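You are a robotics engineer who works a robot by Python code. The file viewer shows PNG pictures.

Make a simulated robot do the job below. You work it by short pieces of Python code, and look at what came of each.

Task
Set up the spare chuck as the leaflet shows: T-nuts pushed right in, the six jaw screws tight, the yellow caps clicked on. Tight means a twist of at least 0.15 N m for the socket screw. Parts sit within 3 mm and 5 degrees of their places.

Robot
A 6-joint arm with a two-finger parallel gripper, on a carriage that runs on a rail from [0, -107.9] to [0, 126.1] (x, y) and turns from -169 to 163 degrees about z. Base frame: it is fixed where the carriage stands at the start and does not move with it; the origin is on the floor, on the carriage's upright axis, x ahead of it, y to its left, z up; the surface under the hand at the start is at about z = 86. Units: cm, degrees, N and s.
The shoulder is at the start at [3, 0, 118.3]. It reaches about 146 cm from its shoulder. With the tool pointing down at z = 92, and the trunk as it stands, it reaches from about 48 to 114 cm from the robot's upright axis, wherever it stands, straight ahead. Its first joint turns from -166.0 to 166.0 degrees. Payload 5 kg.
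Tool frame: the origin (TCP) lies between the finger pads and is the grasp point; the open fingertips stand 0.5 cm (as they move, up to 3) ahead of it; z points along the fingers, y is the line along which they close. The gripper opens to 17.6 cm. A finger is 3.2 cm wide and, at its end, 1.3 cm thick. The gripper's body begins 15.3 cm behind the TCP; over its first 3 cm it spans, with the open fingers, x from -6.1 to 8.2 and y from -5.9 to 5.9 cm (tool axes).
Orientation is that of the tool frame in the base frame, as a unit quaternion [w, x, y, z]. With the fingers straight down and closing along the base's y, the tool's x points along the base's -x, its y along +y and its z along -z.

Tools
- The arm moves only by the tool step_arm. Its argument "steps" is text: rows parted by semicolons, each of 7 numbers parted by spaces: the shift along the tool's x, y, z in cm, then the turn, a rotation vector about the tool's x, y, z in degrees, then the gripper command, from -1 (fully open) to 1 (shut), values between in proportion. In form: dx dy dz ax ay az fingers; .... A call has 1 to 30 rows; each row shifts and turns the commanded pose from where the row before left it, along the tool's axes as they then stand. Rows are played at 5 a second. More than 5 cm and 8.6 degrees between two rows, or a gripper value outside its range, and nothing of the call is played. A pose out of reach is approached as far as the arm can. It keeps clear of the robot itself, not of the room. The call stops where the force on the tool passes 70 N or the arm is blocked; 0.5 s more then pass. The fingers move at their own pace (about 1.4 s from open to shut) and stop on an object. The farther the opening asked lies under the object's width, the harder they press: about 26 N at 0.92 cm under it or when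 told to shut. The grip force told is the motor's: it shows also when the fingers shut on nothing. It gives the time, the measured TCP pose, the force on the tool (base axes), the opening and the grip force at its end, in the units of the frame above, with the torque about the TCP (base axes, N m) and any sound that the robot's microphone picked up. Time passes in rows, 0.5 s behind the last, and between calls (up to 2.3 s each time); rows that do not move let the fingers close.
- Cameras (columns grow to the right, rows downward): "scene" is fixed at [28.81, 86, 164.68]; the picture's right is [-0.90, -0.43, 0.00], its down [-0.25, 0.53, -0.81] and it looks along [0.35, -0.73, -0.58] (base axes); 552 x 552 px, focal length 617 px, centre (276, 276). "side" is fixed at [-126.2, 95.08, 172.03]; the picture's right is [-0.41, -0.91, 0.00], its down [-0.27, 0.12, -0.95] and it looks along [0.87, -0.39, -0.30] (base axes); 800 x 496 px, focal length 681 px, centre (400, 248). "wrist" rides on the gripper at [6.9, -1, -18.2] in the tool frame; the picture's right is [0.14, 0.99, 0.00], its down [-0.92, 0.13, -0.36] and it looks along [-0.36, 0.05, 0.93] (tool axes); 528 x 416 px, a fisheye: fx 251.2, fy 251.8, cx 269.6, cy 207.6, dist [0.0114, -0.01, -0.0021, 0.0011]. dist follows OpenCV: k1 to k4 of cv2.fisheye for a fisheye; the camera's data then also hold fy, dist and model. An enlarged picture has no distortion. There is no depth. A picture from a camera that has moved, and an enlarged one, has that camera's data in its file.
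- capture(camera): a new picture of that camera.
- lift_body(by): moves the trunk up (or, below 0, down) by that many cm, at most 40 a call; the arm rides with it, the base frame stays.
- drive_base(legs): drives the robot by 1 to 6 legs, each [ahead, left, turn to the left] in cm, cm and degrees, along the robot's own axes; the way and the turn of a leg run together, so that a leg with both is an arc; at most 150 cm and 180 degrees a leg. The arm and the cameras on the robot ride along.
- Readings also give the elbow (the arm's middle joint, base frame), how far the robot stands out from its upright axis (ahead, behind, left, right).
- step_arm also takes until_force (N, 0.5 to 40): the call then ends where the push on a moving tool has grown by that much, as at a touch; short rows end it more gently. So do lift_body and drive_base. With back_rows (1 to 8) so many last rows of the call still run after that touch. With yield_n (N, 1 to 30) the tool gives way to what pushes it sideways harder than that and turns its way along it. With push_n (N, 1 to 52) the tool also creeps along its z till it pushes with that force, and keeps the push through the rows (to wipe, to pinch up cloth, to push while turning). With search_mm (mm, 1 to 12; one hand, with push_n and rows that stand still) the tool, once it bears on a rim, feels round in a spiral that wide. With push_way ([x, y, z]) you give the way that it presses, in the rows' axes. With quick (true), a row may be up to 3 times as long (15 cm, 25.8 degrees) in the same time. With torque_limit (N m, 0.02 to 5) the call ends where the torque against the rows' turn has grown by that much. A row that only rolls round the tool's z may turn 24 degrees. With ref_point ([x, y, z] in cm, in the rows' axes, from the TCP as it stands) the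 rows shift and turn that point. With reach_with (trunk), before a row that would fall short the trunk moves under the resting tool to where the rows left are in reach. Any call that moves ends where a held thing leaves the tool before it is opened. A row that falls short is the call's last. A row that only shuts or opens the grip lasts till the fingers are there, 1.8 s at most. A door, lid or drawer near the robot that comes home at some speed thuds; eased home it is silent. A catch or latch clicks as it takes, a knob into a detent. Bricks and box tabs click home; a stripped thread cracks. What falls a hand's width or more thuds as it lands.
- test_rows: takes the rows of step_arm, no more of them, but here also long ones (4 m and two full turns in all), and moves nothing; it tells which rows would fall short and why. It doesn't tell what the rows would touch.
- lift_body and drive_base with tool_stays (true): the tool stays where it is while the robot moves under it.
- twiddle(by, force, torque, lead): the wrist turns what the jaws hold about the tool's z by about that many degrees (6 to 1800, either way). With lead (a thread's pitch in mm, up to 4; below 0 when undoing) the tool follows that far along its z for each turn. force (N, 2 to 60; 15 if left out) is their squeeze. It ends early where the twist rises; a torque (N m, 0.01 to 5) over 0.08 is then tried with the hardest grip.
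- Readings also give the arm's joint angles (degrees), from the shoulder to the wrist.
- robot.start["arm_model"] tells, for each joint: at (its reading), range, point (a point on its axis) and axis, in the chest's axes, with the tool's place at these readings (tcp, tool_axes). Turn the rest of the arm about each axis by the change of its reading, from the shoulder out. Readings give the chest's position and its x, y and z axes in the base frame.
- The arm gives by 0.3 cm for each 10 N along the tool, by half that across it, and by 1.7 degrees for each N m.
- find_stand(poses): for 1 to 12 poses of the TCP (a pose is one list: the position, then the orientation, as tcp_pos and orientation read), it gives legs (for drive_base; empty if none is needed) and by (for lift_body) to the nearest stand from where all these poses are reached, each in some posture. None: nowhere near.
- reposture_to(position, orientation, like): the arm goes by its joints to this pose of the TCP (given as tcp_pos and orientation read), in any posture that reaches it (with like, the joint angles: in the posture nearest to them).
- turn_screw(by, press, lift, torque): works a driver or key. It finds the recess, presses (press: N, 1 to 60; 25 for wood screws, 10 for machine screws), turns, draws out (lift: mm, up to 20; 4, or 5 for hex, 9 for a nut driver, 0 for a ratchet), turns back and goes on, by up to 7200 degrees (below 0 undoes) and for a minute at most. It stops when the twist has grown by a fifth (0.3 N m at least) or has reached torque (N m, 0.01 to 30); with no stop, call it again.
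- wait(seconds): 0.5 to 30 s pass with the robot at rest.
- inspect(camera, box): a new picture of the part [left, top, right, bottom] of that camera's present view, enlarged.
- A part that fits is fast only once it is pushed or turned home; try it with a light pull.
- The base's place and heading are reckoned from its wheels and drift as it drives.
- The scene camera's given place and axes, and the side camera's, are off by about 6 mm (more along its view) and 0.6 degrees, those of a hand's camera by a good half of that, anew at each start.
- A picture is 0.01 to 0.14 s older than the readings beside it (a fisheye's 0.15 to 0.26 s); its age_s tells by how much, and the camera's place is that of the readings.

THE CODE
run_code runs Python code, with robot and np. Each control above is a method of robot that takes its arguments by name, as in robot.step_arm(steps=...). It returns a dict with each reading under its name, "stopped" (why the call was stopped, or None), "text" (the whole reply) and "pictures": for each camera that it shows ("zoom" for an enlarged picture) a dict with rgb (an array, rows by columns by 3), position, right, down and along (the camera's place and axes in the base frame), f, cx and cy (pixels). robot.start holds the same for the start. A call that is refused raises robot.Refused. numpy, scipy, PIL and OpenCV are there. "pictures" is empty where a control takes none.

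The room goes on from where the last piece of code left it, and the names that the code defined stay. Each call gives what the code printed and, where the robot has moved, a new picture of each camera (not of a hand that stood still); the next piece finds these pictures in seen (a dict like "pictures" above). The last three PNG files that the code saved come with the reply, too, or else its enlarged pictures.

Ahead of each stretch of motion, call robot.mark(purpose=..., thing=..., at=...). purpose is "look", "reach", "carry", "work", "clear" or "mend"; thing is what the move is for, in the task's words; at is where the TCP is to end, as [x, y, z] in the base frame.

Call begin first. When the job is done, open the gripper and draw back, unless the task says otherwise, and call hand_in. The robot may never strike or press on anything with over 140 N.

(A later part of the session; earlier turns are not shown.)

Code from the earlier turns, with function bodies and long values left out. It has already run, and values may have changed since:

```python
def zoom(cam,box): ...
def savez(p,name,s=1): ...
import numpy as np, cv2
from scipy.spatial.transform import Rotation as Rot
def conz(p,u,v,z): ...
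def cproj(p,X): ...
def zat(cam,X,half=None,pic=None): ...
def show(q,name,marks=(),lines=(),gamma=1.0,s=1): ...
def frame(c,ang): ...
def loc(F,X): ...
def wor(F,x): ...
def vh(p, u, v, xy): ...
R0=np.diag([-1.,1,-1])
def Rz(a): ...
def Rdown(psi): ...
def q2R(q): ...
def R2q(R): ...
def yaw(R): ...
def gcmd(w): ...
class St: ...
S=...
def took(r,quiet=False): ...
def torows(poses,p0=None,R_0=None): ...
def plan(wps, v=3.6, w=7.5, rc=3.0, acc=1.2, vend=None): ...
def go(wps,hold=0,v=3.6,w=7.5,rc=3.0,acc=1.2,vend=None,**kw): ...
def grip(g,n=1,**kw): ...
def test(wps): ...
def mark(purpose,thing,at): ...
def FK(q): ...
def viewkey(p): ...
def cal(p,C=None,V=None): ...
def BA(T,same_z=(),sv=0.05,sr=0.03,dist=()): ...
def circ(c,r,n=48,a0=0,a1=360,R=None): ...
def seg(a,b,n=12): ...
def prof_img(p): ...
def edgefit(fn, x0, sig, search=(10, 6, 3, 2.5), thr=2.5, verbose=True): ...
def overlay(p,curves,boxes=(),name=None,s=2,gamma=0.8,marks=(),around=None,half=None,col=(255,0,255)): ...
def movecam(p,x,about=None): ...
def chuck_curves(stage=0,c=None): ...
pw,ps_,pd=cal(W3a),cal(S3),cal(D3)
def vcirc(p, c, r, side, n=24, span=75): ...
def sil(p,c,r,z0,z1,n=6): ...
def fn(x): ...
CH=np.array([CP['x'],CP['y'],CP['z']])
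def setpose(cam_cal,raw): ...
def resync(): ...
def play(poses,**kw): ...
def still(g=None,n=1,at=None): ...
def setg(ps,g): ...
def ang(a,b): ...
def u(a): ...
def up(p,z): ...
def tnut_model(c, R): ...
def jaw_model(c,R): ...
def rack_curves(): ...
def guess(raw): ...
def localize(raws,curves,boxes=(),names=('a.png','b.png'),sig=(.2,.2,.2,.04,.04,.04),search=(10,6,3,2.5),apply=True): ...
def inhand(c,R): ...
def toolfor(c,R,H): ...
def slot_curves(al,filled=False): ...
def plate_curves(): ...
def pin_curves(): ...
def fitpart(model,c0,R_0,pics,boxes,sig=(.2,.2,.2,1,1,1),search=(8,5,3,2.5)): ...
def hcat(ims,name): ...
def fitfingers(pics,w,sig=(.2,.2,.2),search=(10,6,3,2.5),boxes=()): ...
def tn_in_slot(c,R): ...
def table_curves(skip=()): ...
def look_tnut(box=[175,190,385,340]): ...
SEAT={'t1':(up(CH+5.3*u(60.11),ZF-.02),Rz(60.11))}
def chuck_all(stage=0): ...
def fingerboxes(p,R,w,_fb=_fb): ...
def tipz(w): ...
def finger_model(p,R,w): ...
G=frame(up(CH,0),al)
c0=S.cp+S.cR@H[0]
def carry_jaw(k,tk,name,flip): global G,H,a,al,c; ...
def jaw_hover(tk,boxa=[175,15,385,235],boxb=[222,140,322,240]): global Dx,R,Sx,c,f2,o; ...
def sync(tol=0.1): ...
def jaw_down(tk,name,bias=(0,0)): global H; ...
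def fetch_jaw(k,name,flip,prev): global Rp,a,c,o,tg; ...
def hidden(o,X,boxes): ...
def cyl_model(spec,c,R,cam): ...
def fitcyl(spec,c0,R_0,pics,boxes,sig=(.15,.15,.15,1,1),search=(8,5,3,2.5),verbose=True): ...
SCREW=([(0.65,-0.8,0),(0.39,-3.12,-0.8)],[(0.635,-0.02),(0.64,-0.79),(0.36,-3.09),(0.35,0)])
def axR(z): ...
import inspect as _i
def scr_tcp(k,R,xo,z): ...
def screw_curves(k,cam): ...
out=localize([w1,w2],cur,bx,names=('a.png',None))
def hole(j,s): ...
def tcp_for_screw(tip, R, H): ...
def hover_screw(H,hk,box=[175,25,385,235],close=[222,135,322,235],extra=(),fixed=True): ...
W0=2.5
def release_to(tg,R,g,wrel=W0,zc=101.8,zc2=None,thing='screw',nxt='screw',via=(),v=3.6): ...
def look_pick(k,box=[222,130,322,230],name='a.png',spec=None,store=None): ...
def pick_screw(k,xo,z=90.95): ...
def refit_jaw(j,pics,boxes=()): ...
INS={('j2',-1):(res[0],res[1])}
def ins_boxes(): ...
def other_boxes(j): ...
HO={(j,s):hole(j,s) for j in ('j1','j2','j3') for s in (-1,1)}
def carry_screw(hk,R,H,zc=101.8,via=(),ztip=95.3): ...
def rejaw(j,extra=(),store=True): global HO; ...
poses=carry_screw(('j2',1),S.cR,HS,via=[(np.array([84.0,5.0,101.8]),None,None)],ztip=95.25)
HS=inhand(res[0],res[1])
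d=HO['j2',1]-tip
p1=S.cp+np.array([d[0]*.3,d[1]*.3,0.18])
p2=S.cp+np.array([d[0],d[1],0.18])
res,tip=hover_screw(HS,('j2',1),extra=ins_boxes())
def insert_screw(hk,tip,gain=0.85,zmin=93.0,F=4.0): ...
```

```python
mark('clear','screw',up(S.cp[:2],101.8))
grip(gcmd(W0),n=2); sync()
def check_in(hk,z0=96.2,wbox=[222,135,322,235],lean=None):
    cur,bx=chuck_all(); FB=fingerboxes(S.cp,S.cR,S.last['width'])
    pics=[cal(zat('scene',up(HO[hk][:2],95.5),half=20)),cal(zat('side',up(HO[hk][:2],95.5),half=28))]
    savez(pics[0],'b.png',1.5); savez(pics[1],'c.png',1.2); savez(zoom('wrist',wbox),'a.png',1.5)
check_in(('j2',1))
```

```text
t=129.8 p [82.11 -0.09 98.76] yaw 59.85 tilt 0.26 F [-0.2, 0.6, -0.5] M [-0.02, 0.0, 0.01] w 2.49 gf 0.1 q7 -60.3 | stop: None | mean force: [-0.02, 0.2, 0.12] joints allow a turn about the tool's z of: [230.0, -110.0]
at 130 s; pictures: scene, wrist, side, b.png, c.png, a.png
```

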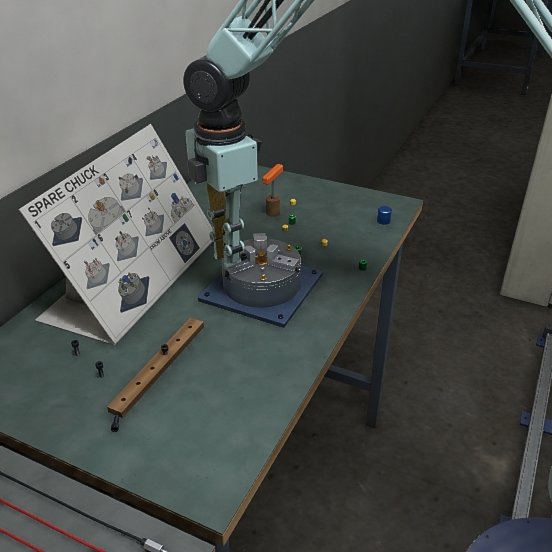

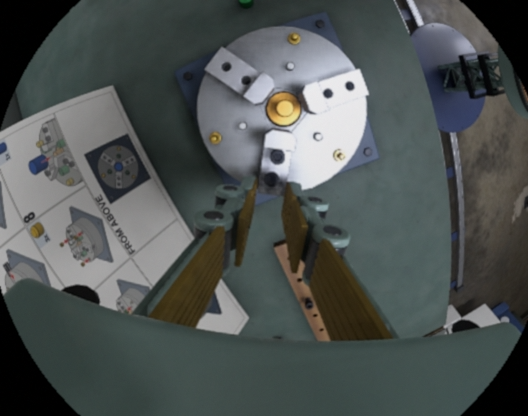

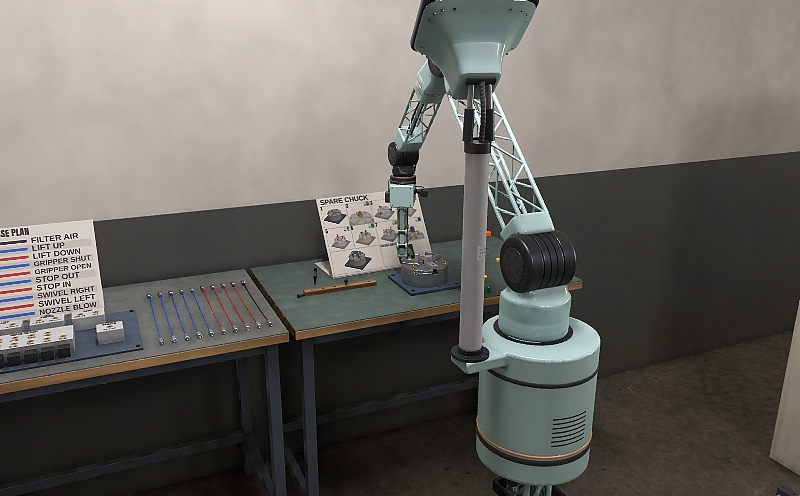

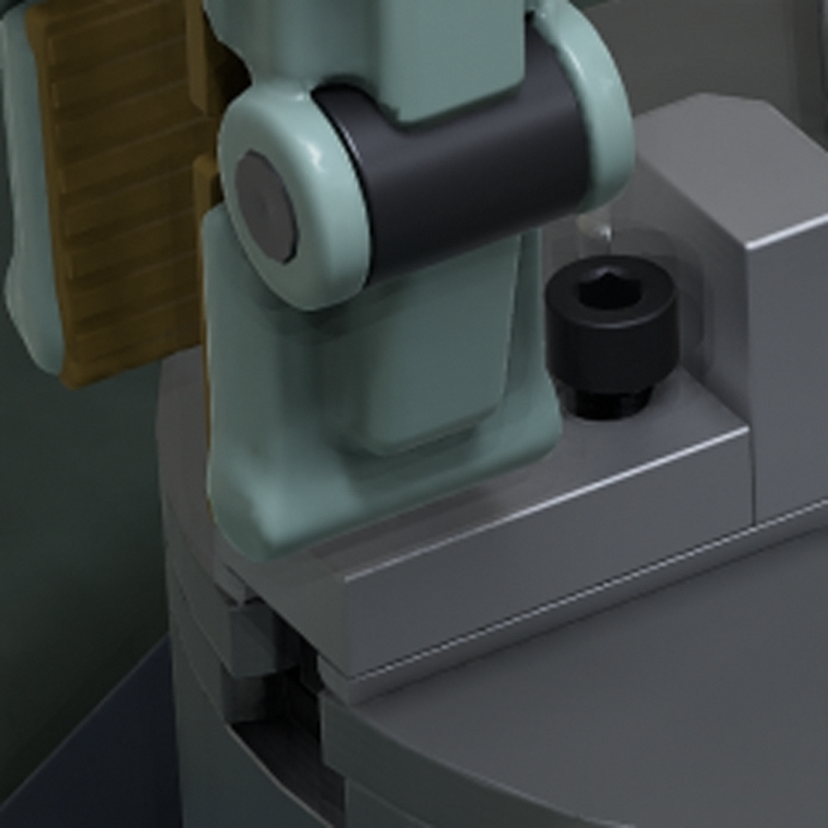

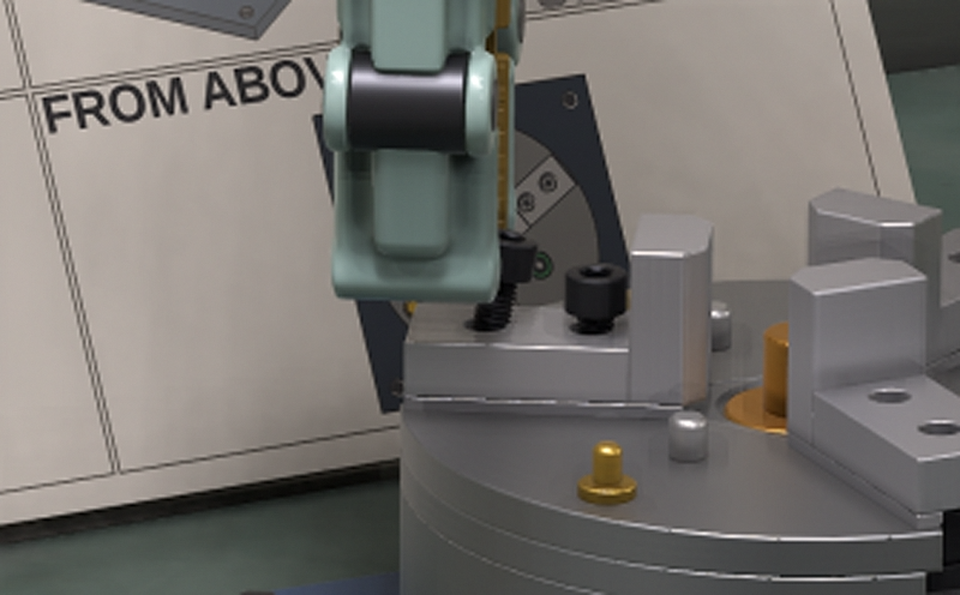

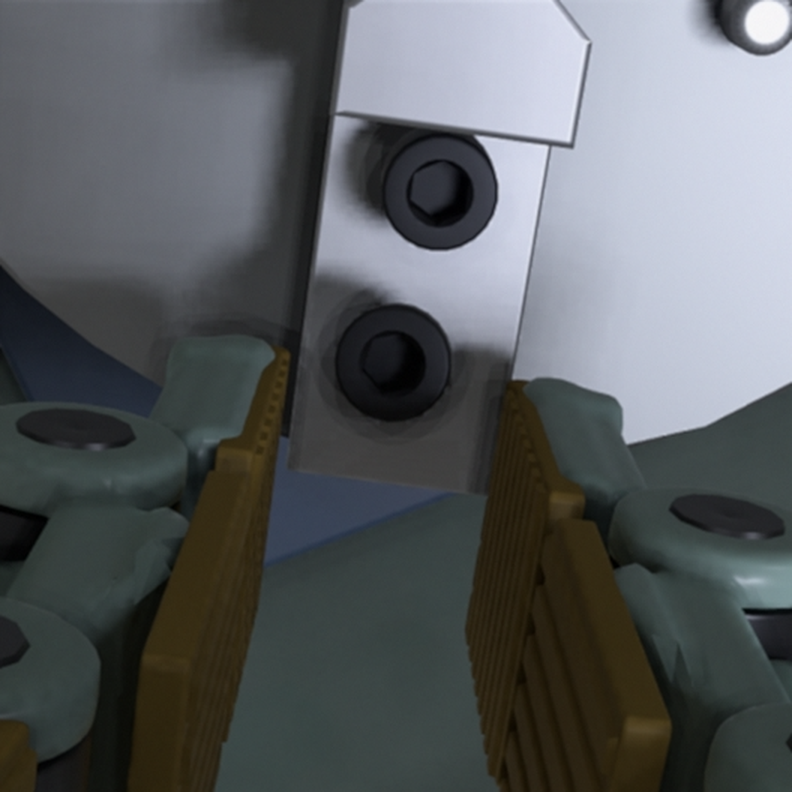

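```python
FB=fingerboxes(S.cp,S.cR,S.last['width'])
w1=zoom('wrist',[175,15,385,225]); w2=zoom('wrist',[232,135,312,215])
cur,bx=chuck_all()
c0=up(HO['j2',1][:2]-0.4*u(60),96.7); R0=Rot.from_rotvec(np.radians(11)*np.array([np.sin(np.radians(60)),-np.cos(np.radians(60)),0])).as_matrix()
print(R0[:,2])
_,Bs=cyl_model(SCREW,c0,R0,S.cp)
out=localize([w1,w2],cur,bx+Bs+ins_boxes(),names=(None,None))
FB=fingerboxes(S.cp,S.cR,S.last['width'])
pd=cal(zat('side',up(HO['j2',1][:2],95.5),half=20))
res=fitcyl(SCREW,c0,R0,[out[1],pd],FB+bx+ins_boxes(),sig=(.15,.15,.1,3,3),search=(16,8,5,3,2.5))
for o,nm in zip(res[2],('a.png','c.png')): overlay(o[0],o[1]+cur,o[2],name=nm)
G=frame(up(CH,0),60.11)
tip=res[0]+res[1]@np.array([0,0,-3.14])
print('head',loc(G,res[0]),'tip',loc(G,tip),'hole',loc(G,HO['j2',1]),'inner hole',loc(G,HO['j2',-1]),'screw1',loc(G,INS['j2',-1][0]))
print({k:loc(G,v[0]) for k,v in SEAT.items()})
print(inhand(res[0],res[1]))
savez(zat('scene',up(CH+8*u(60),93),half=10),'b.png',1.5)
```

```text
Traceback (most recent call last):
  File "code94", line 4, in <module>
    c0=up(HO['j2',1][:2]-0.4*u(60),96.7); R0=Rot.from_rotvec(np.radians(11)*np.array([np.sin(np.radians(60)),-np.cos(np.radians(60)),0])).as_matrix()
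          ~~~~~~~~~~~~~~^~~~~~~~~~
ValueError: operands could not be broadcast together with shapes (2,) (3,)
at 130 s; pictures: 329_zoom.png, 330_zoom.png
```

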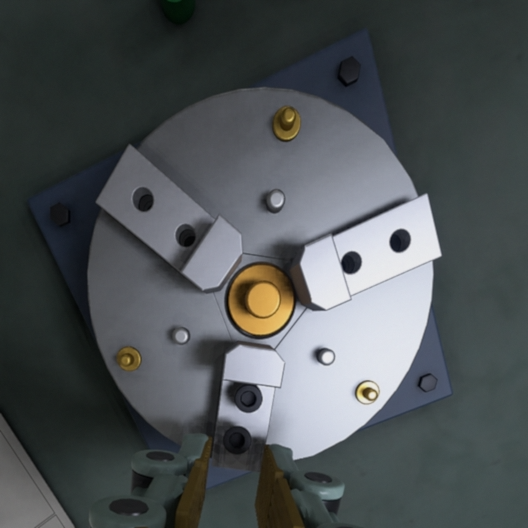

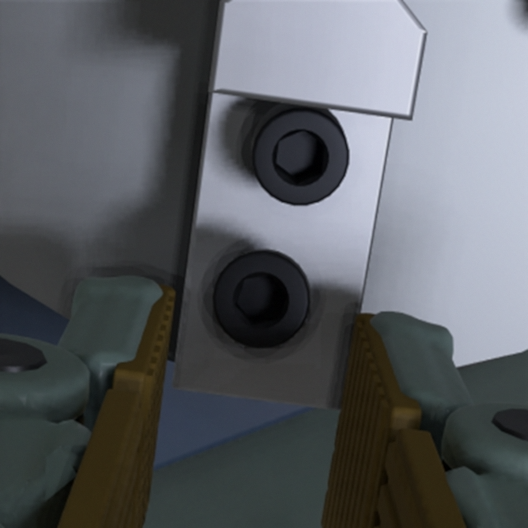

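```python
cur,bx=chuck_all()
c0=up(HO['j2',1][:2],96.7)-0.4*u(60); R0=Rot.from_rotvec(np.radians(11)*np.array([np.sin(np.radians(60)),-np.cos(np.radians(60)),0])).as_matrix()
print(R0[:,2])
_,Bs=cyl_model(SCREW,c0,R0,S.cp)
out=localize([w1,w2],cur,bx+Bs+ins_boxes(),names=(None,None))
FB=fingerboxes(S.cp,S.cR,S.last['width'])
pd=cal(zat('side',up(HO['j2',1][:2],95.5),half=20))
res=fitcyl(SCREW,c0,R0,[out[1],pd],FB+bx+ins_boxes(),sig=(.15,.15,.1,3,3),search=(16,8,5,3,2.5))
for o,nm in zip(res[2],('a.png','c.png')): overlay(o[0],o[1]+cur,o[2],name=nm)
G=frame(up(CH,0),60.11)
tip=res[0]+res[1]@np.array([0,0,-3.14])
print('head',loc(G,res[0]),'tip',loc(G,tip),'hole',loc(G,HO['j2',1]),'inner hole',loc(G,HO['j2',-1]),'screw1',loc(G,INS['j2',-1][0]))
print({k:loc(G,v[0]) for k,v in SEAT.items()})
print(inhand(res[0],res[1]))
savez(zat('scene',up(CH,93)+8*u(60),half=10),'b.png',1.5)
```

```text
[-0.095 -0.165  0.982]
fit n=779 inl=0.64 med=0.50px x [-0.008 -0.105  0.093  0.011 -0.026  0.09 ] sd [0.011 0.012 0.005 0.029 0.027 0.014]
pose [82.012 -0.345 98.764] was [82.02  -0.24  98.671] off to reading [-0.098 -0.255  0.004] yaw 59.93 tilt [-0.039  0.195]
fit n=78 inl=0.67 med=0.42px x [ 0.027 -0.032  0.134  0.681  2.142] sd [0.004 0.004 0.005 0.252 0.244]
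cyl at [81.031 -1.703 96.834] axis lean [ -3.325 -10.149]
head [ 6.079 -0.01  96.834] tip [ 6.652  0.109 93.749] hole [ 6.493  0.028 94.86 ] inner hole [ 4.293 -0.009 94.86 ] screw1 [ 4.275  0.053 96.119]
{'t1': array([ 5.3 , -0.  , 91.83]), 't2': array([-2.633,  4.56 , 91.825]), 't3': array([-2.628, -4.591, 91.82 ]), 'j3': array([-2.647, -4.619, 93.41 ]), 'j1': array([-2.606,  4.547, 93.42 ]), 'j2': array([ 5.393,  0.009, 93.4  ])}
(array([1.672, 0.164, 1.925]), array([[-0.499, -0.848,  0.18 ],
       [-0.865,  0.501, -0.036],
       [-0.059, -0.174, -0.983]]))
at 130 s; pictures: a.png, c.png, b.png
```

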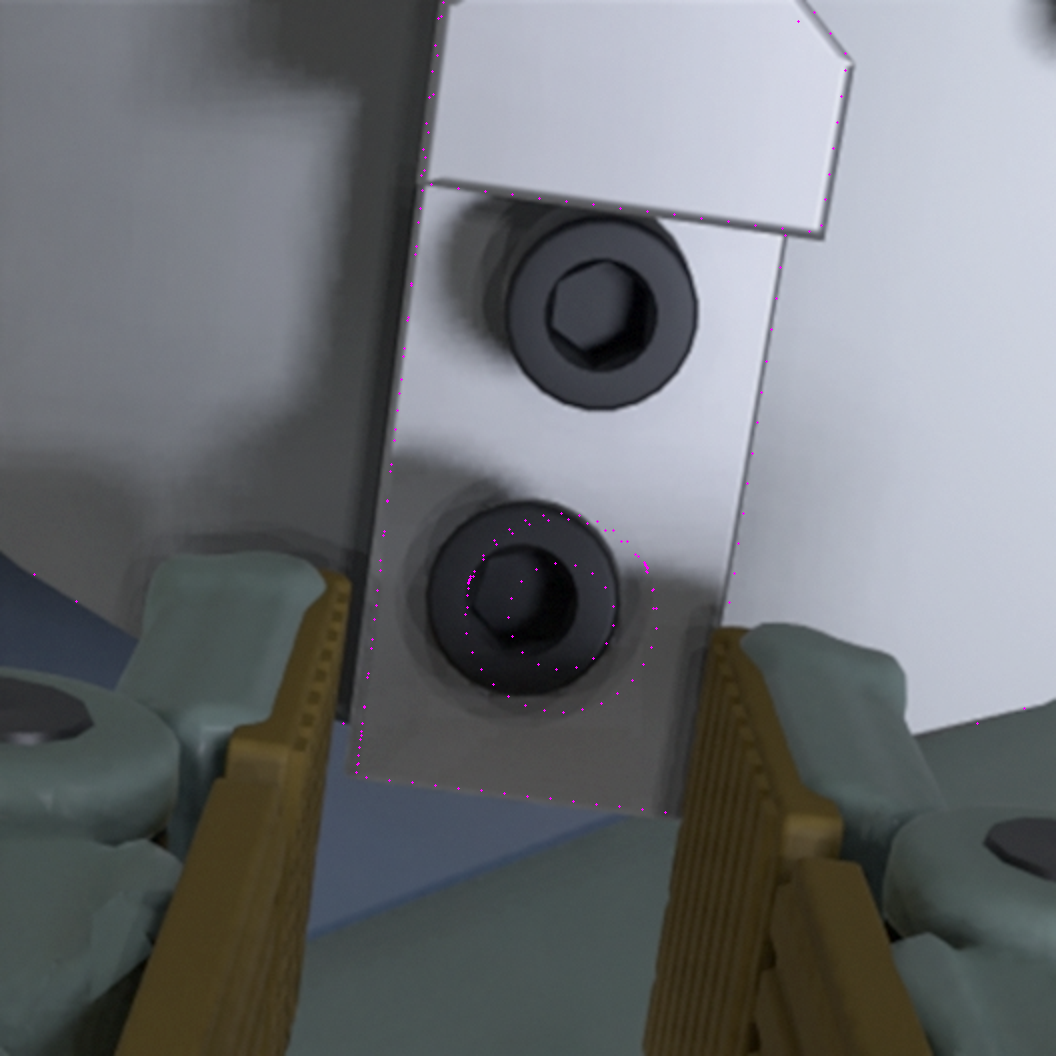

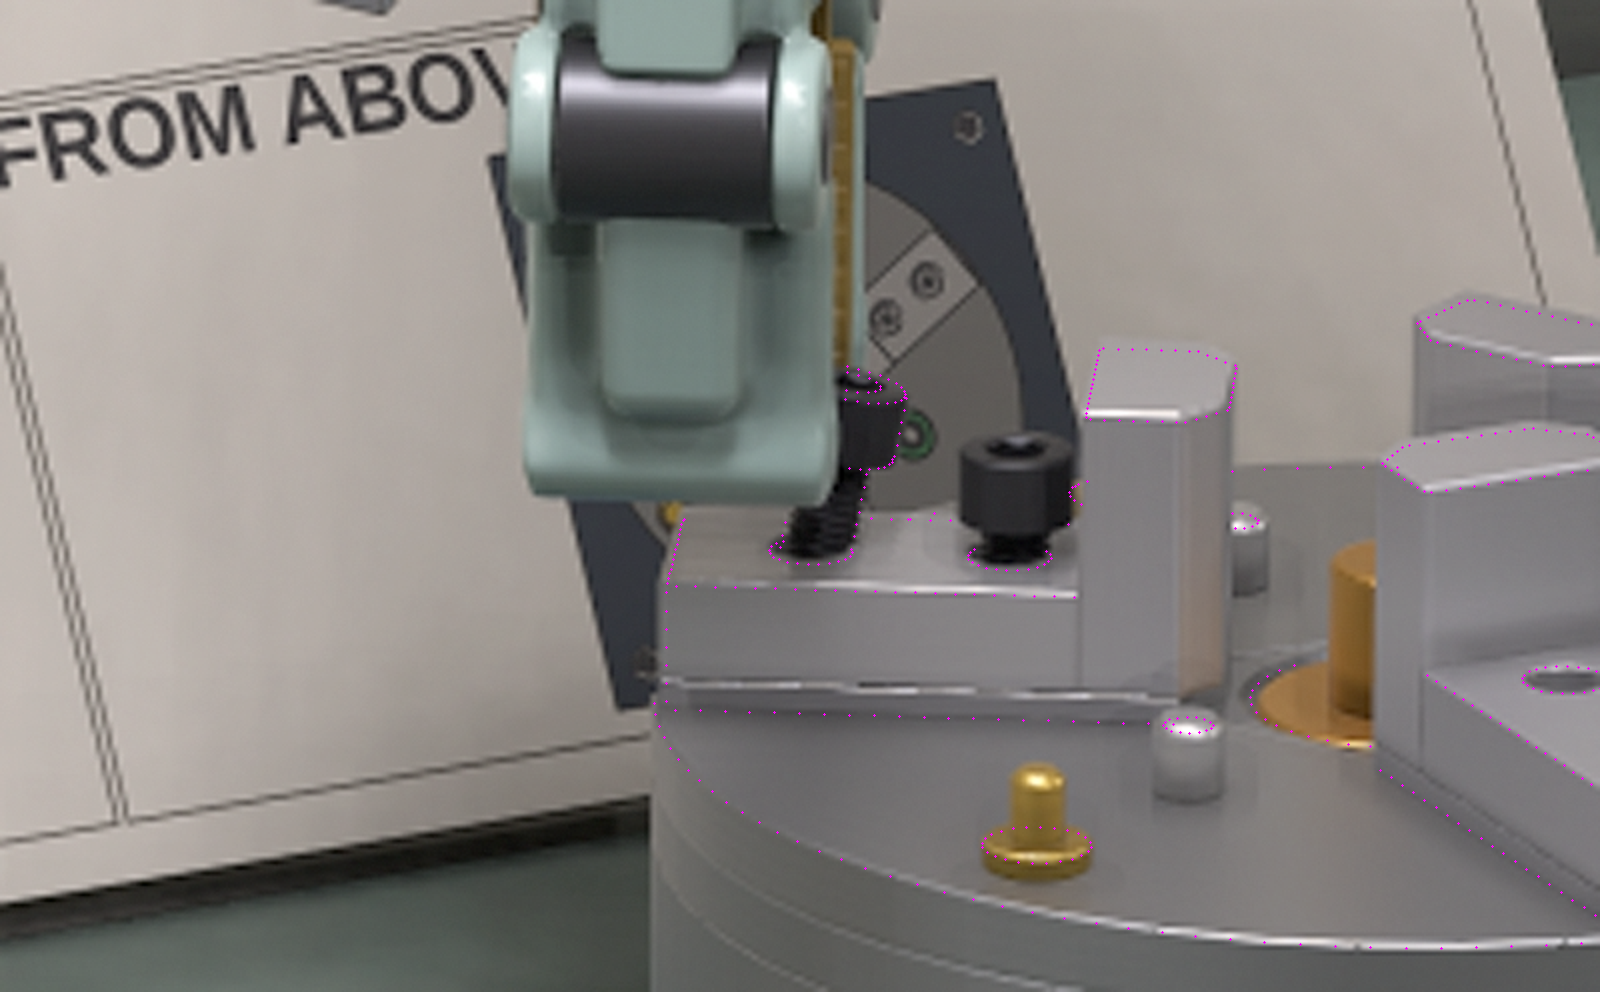

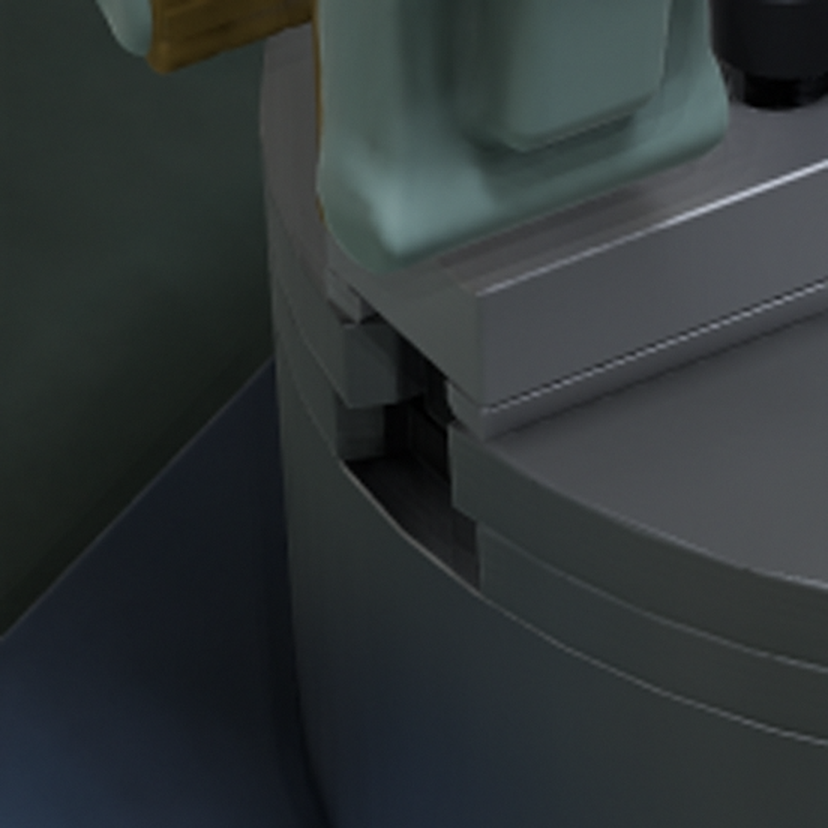

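```python
c0=conz(out[1],523/2,598/2,96.8) if True else None
print(c0)
ax=c0-(up(HO['j2',1][:2],94.3)+0.04*u(60)); ax/=np.linalg.norm(ax)
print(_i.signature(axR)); R0=axR(ax)
res=fitcyl(SCREW,c0,R0,[out[1],pd],FB+bx+ins_boxes(),sig=(.1,.1,.1,2,2),search=(5,3,2.5))
for o,nm in zip(res[2],('a.png','c.png')): overlay(o[0],o[1],o[2],name=nm)
tip=res[0]+res[1]@np.array([0,0,-3.14])
print('head',loc(G,res[0]),'tip',loc(G,tip))
print(inhand(res[0],res[1]))
o=rejaw('j2',extra=FB+cyl_model(SCREW,res[0],res[1],S.cp)[1],store=False); print(loc(G,o[0]))
o=fitpart(jaw_model,SEAT['j2'][0],SEAT['j2'][1],out,other_boxes('j2')+ins_boxes()+FB+cyl_model(SCREW,res[0],res[1],S.cp)[1],sig=(.08,.08,.0005,.01,.01,1)); print(loc(G,o[0]))
```

```text
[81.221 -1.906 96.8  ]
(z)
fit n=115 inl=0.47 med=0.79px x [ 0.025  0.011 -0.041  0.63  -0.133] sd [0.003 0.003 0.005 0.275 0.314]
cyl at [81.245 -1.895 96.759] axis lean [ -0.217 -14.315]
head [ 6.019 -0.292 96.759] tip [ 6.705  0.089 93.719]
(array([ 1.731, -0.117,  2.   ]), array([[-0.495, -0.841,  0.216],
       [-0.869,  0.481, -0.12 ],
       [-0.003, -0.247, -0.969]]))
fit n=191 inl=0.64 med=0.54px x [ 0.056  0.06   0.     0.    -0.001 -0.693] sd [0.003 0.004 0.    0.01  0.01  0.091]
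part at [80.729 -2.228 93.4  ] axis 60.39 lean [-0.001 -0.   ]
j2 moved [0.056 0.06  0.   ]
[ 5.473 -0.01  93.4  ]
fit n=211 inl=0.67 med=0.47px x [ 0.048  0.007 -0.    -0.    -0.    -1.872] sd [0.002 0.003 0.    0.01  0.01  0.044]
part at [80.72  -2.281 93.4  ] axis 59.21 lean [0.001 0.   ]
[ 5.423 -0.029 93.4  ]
at 130 s; pictures: a.png, c.png
```

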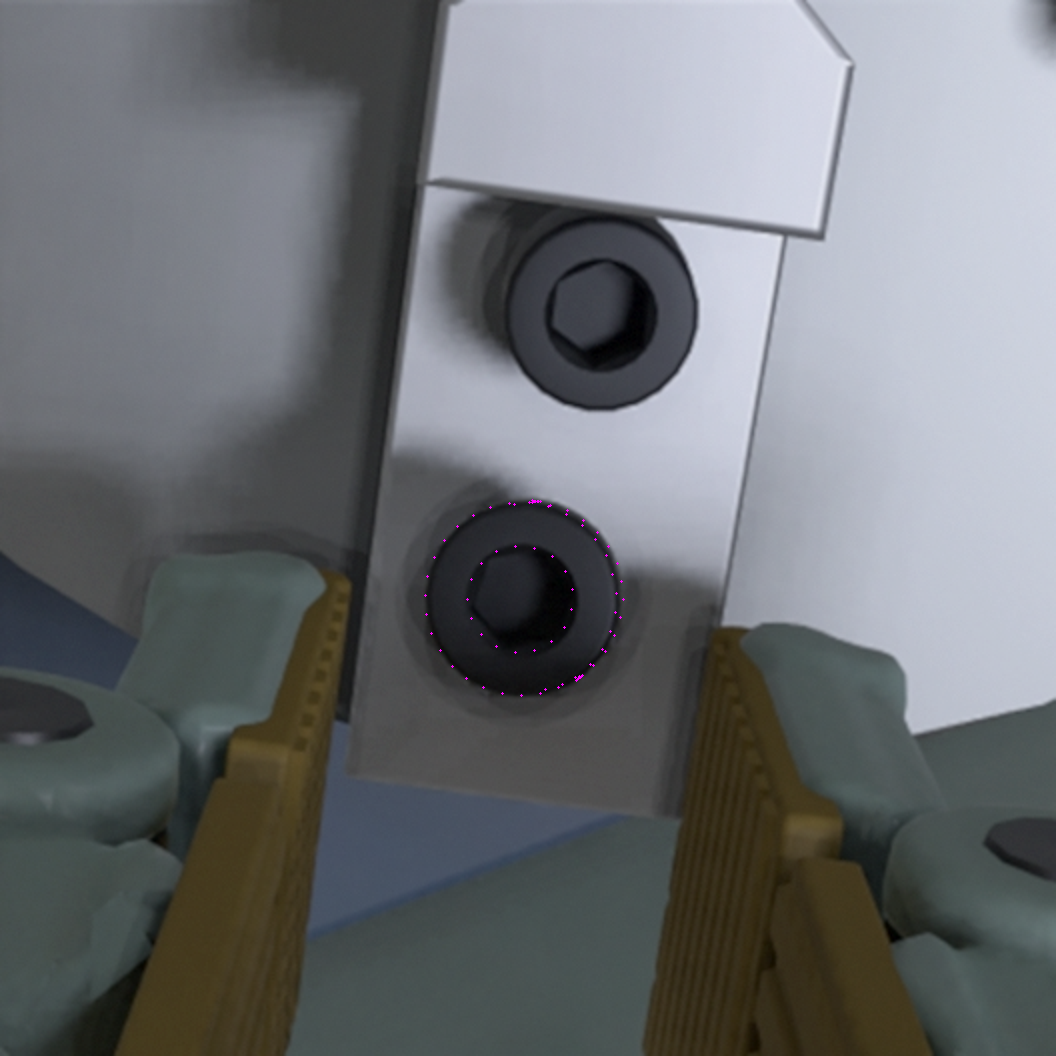

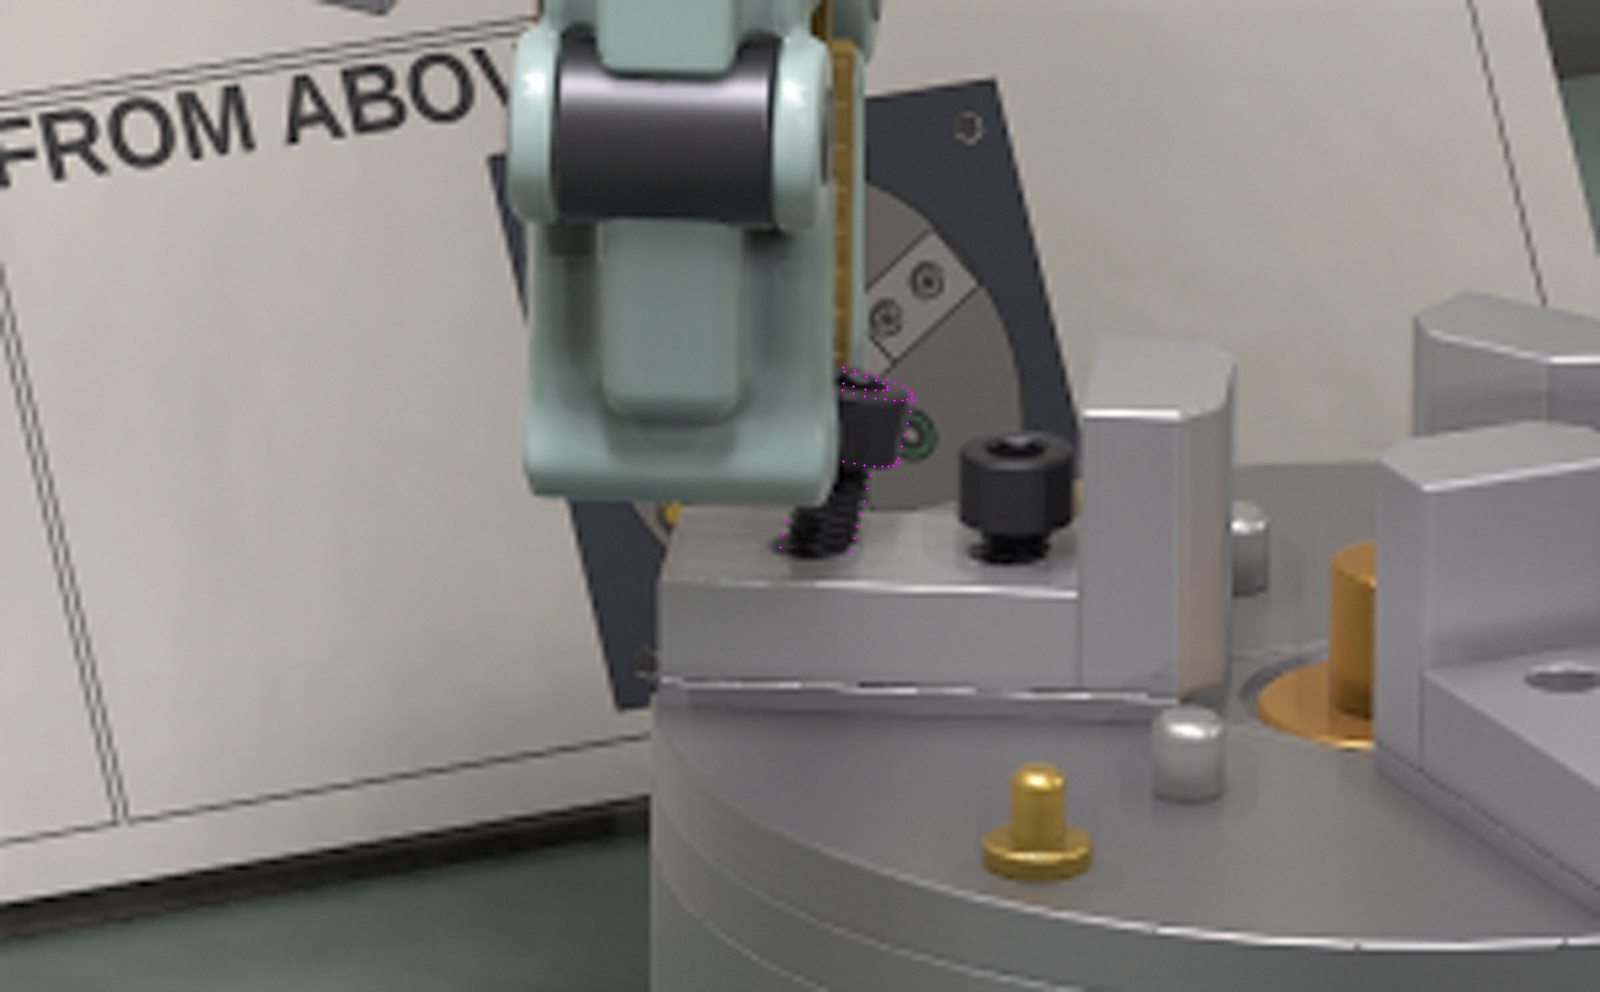

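```python
SEAT['j2']=(wor(G,np.array([5.44,-0.02,93.4])),Rz(59.9)); HO={(j,s):hole(j,s) for j in ('j1','j2','j3') for s in (-1,1)}
print(loc(G,S.cp))
tg=wor(G,np.array([7.08,-0.04,98.62])); mark('mend','screw',tg)
poses=plan([(tg,None,None)])
play(poses+still(n=1,at=poses[-1])+still(g=1.0,n=2,at=poses[-1])); sync()
w1=zoom('wrist',[175,15,385,225]); w2=zoom('wrist',[232,145,312,225])
cur,bx=chuck_all()
c0=wor(G,np.array([6.04,-0.02,96.78])); R0=axR(c0-wor(G,np.array([6.68,0.0,93.7])))
_,Bs=cyl_model(SCREW,c0,R0,S.cp)
out=localize([w1,w2],cur,bx+Bs+ins_boxes(),names=(None,None))
FB=fingerboxes(S.cp,S.cR,S.last['width'])
pd=cal(zat('side',up(HO['j2',1][:2],95.5),half=20)); ps=cal(zat('scene',up(HO['j2',1][:2],95.5),half=16))
c0=c0-S.cR[:,1]*np.dot(c0-S.cp,S.cR[:,1])
res=fitcyl(SCREW,c0,R0,[out[1],pd,ps],FB+bx+ins_boxes(),sig=(.15,.15,.1,3,3),search=(10,5,3,2.5))
for o,nm in zip(res[2],('a.png','c.png','b.png')): overlay(o[0],o[1]+cur,o[2],name=nm)
tip=res[0]+res[1]@np.array([0,0,-3.14])
print('tcp',loc(G,S.cp),'head',loc(G,res[0]),'tip',loc(G,tip)); print(inhand(res[0],res[1]))
```

```text
[ 7.745 -0.184 98.764]
t=131.2 p [81.63 -0.59 98.78] yaw 59.75 tilt 0.34 F [-0.9, 0.5, -0.5] M [-0.01, 0.04, -0.02] w 1.25 gf 25.4 q7 -60.7 | stop: None | mean force: [-0.29, -0.23, -0.15] joints allow a turn about the tool's z of: [230.0, -110.0]
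fit n=734 inl=0.67 med=0.50px x [ 0.089 -0.064  0.069  0.031  0.076  0.082] sd [0.011 0.011 0.006 0.029 0.028 0.014]
pose [81.645 -0.804 98.689] was [81.556 -0.74  98.62 ] off to reading [ 0.015 -0.214 -0.091] yaw 59.79 tilt [0.076 0.25 ]
fit n=77 inl=0.65 med=0.46px x [-0.053 -0.017 -0.064  2.873  1.048] sd [0.003 0.003 0.011 0.02  0.044]
cyl at [81.024 -1.791 96.716] axis lean [ -5.886 -13.247]
tcp [ 7.164 -0.095 98.689] head [ 5.999 -0.049 96.716] tip [ 6.789  0.034 93.678]
(array([1.175, 0.038, 1.968]), array([[-0.041, -0.968,  0.247],
       [-0.999,  0.035, -0.027],
       [ 0.017, -0.248, -0.969]]))
at 131 s; pictures: scene, wrist, side, a.png, c.png, b.png
```

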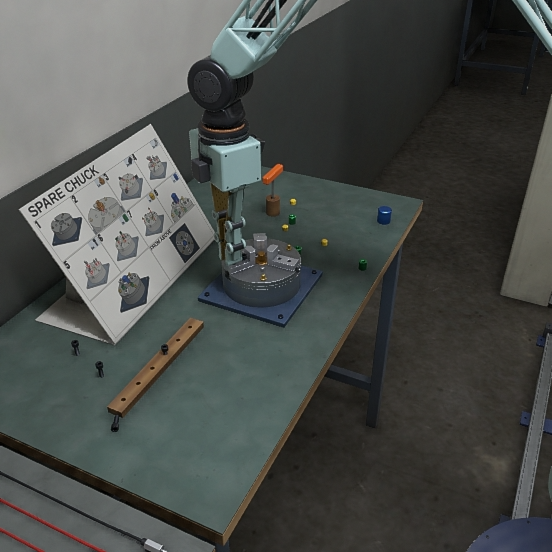

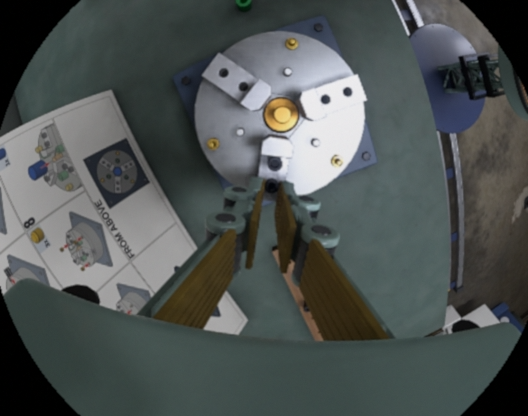

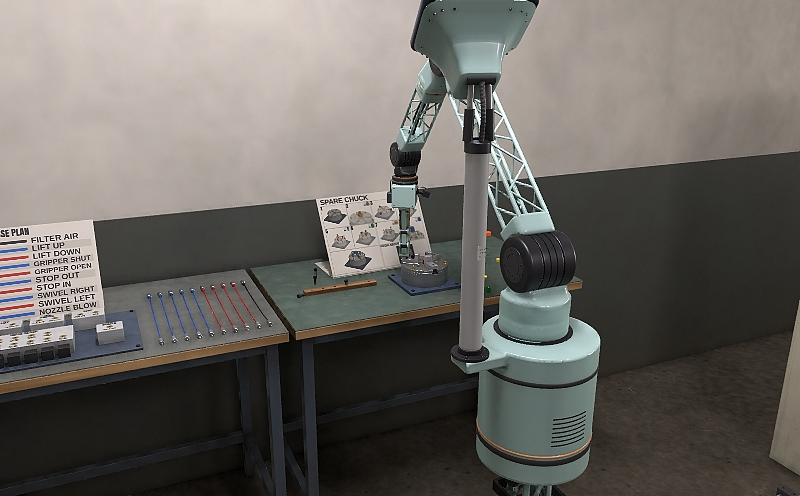

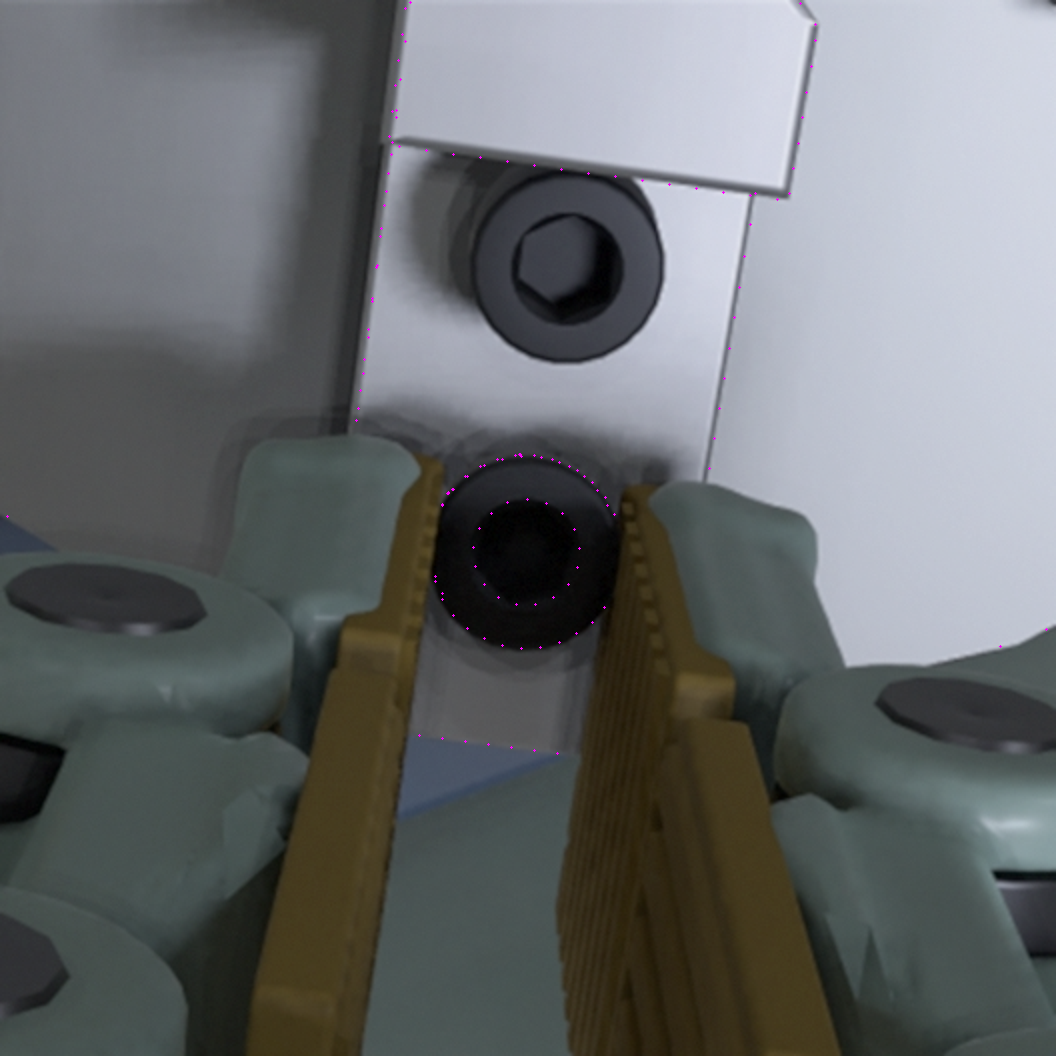

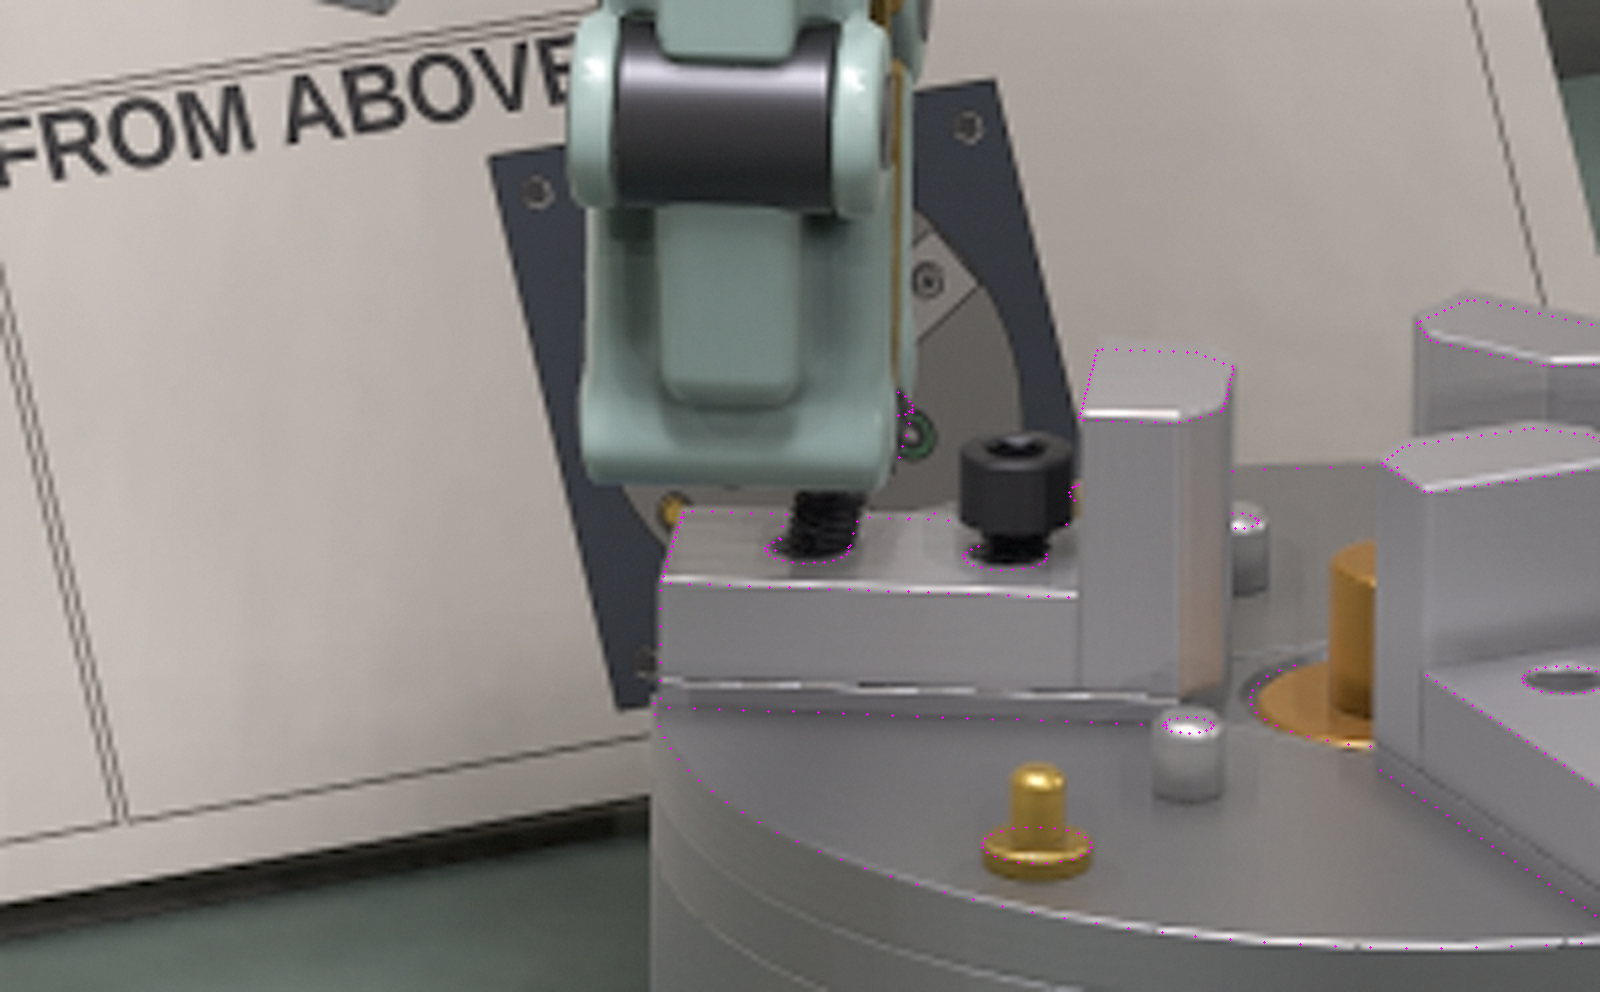

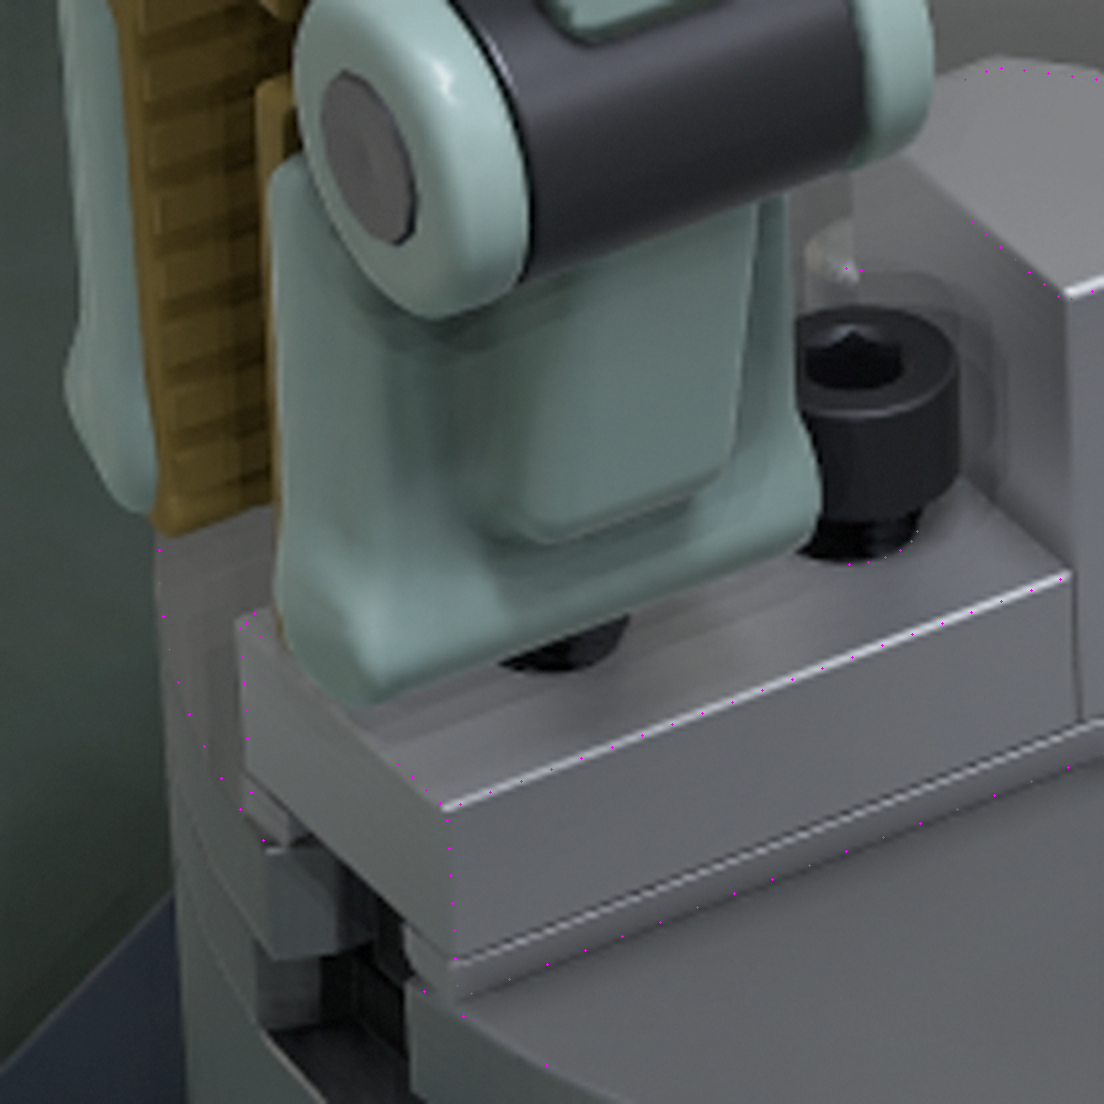

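```python
piv=wor(G,np.array([6.42,-0.03,94.86])); head=wor(G,np.array([6.01,-0.05,96.72]))
Rs=axR(head-piv); HS=inhand(head,Rs)
axv=np.array([-np.sin(np.radians(60.11)),np.cos(np.radians(60.11)),0])
th=np.degrees(np.arctan2(0.41,1.86)); print(th)
poses=[]
for f in (0.15,0.4,0.7,0.92,1.0):
    Q=Rot.from_rotvec(axv*np.radians(th*f)).as_matrix()
    sh=np.array([0,0,0.16*min(1,f/0.15)])-0.04*f*u(60)+0.04*f*axv
    poses.append((piv+Q@(S.cp-piv)+sh,Q@S.cR,1.0))
print((poses[-1][1]@HS[1])[:,2],loc(G,poses[-1][0]+poses[-1][1]@HS[0]))
mark('mend','screw',poses[-1][0])
r=play(poses+still(n=2,at=poses[-1]))
def meas_in(H,hk,Gf,box=[175,15,385,225],close=[232,145,312,225]):
    w1=zoom('wrist',box); w2=zoom('wrist',close)
    cur,bx=chuck_all(); c0=S.cp+S.cR@H[0]; R0=S.cR@H[1]
    _,Bs=cyl_model(SCREW,c0,R0,S.cp)
    out=localize([w1,w2],cur,bx+Bs+ins_boxes(),names=(None,None),search=(14,8,4,2.5))
    FB=fingerboxes(S.cp,S.cR,S.last['width']); c0=S.cp+S.cR@H[0]; R0=S.cR@H[1]
    pd=cal(zat('side',up(HO[hk][:2],95.5),half=20)); ps=cal(zat('scene',up(HO[hk][:2],95.5),half=16))
    L,B=cyl_model(SCREW,c0,R0,out[1]['position']); overlay(out[1],L+cur,FB+B+bx,name='a.png')
    for p_,nm in ((ps,'b.png'),(pd,'c.png')):
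        L,B=cyl_model(SCREW,c0,R0,p_['position']); overlay(p_,L+cur,B+bx,name=nm)
    tip=c0+R0@np.array([0,0,-3.14]); print('tcp',loc(Gf,S.cp),'head',loc(Gf,c0),'tip',loc(Gf,tip)); return tip
sync(); tip=meas_in(HS,('j2',1),G,box=[175,0,385,210])
```

```text
12.43092207628773
[ 0.009 -0.005  1.   ] [ 6.38  -0.01  96.925]
t=132.7 p [81.88 -0.07 98.69] yaw 59.94 tilt 12.08 F [0.2, -0.6, 0.0] M [-0.01, 0.01, 0.03] w 1.25 gf 25.7 q7 -46.7 | stop: None | mean force: [-0.1, 0.13, -0.56] joints allow a turn about the tool's z of: [220.0, -120.0]
fit n=679 inl=0.68 med=0.47px x [-0.084 -0.116 -0.064  0.059  0.069 -0.01 ] sd [0.013 0.014 0.009 0.033 0.031 0.017]
pose [81.806 -0.235 98.535] was [81.89  -0.119 98.599] off to reading [-0.074 -0.165 -0.155] yaw 59.98 tilt [ -5.878 -10.45 ]
tcp [ 7.737  0.049 98.535] head [ 6.189  0.085 96.858] tip [ 6.194  0.111 93.718]
at 133 s; pictures: scene, wrist, side, a.png, b.png, c.png
```

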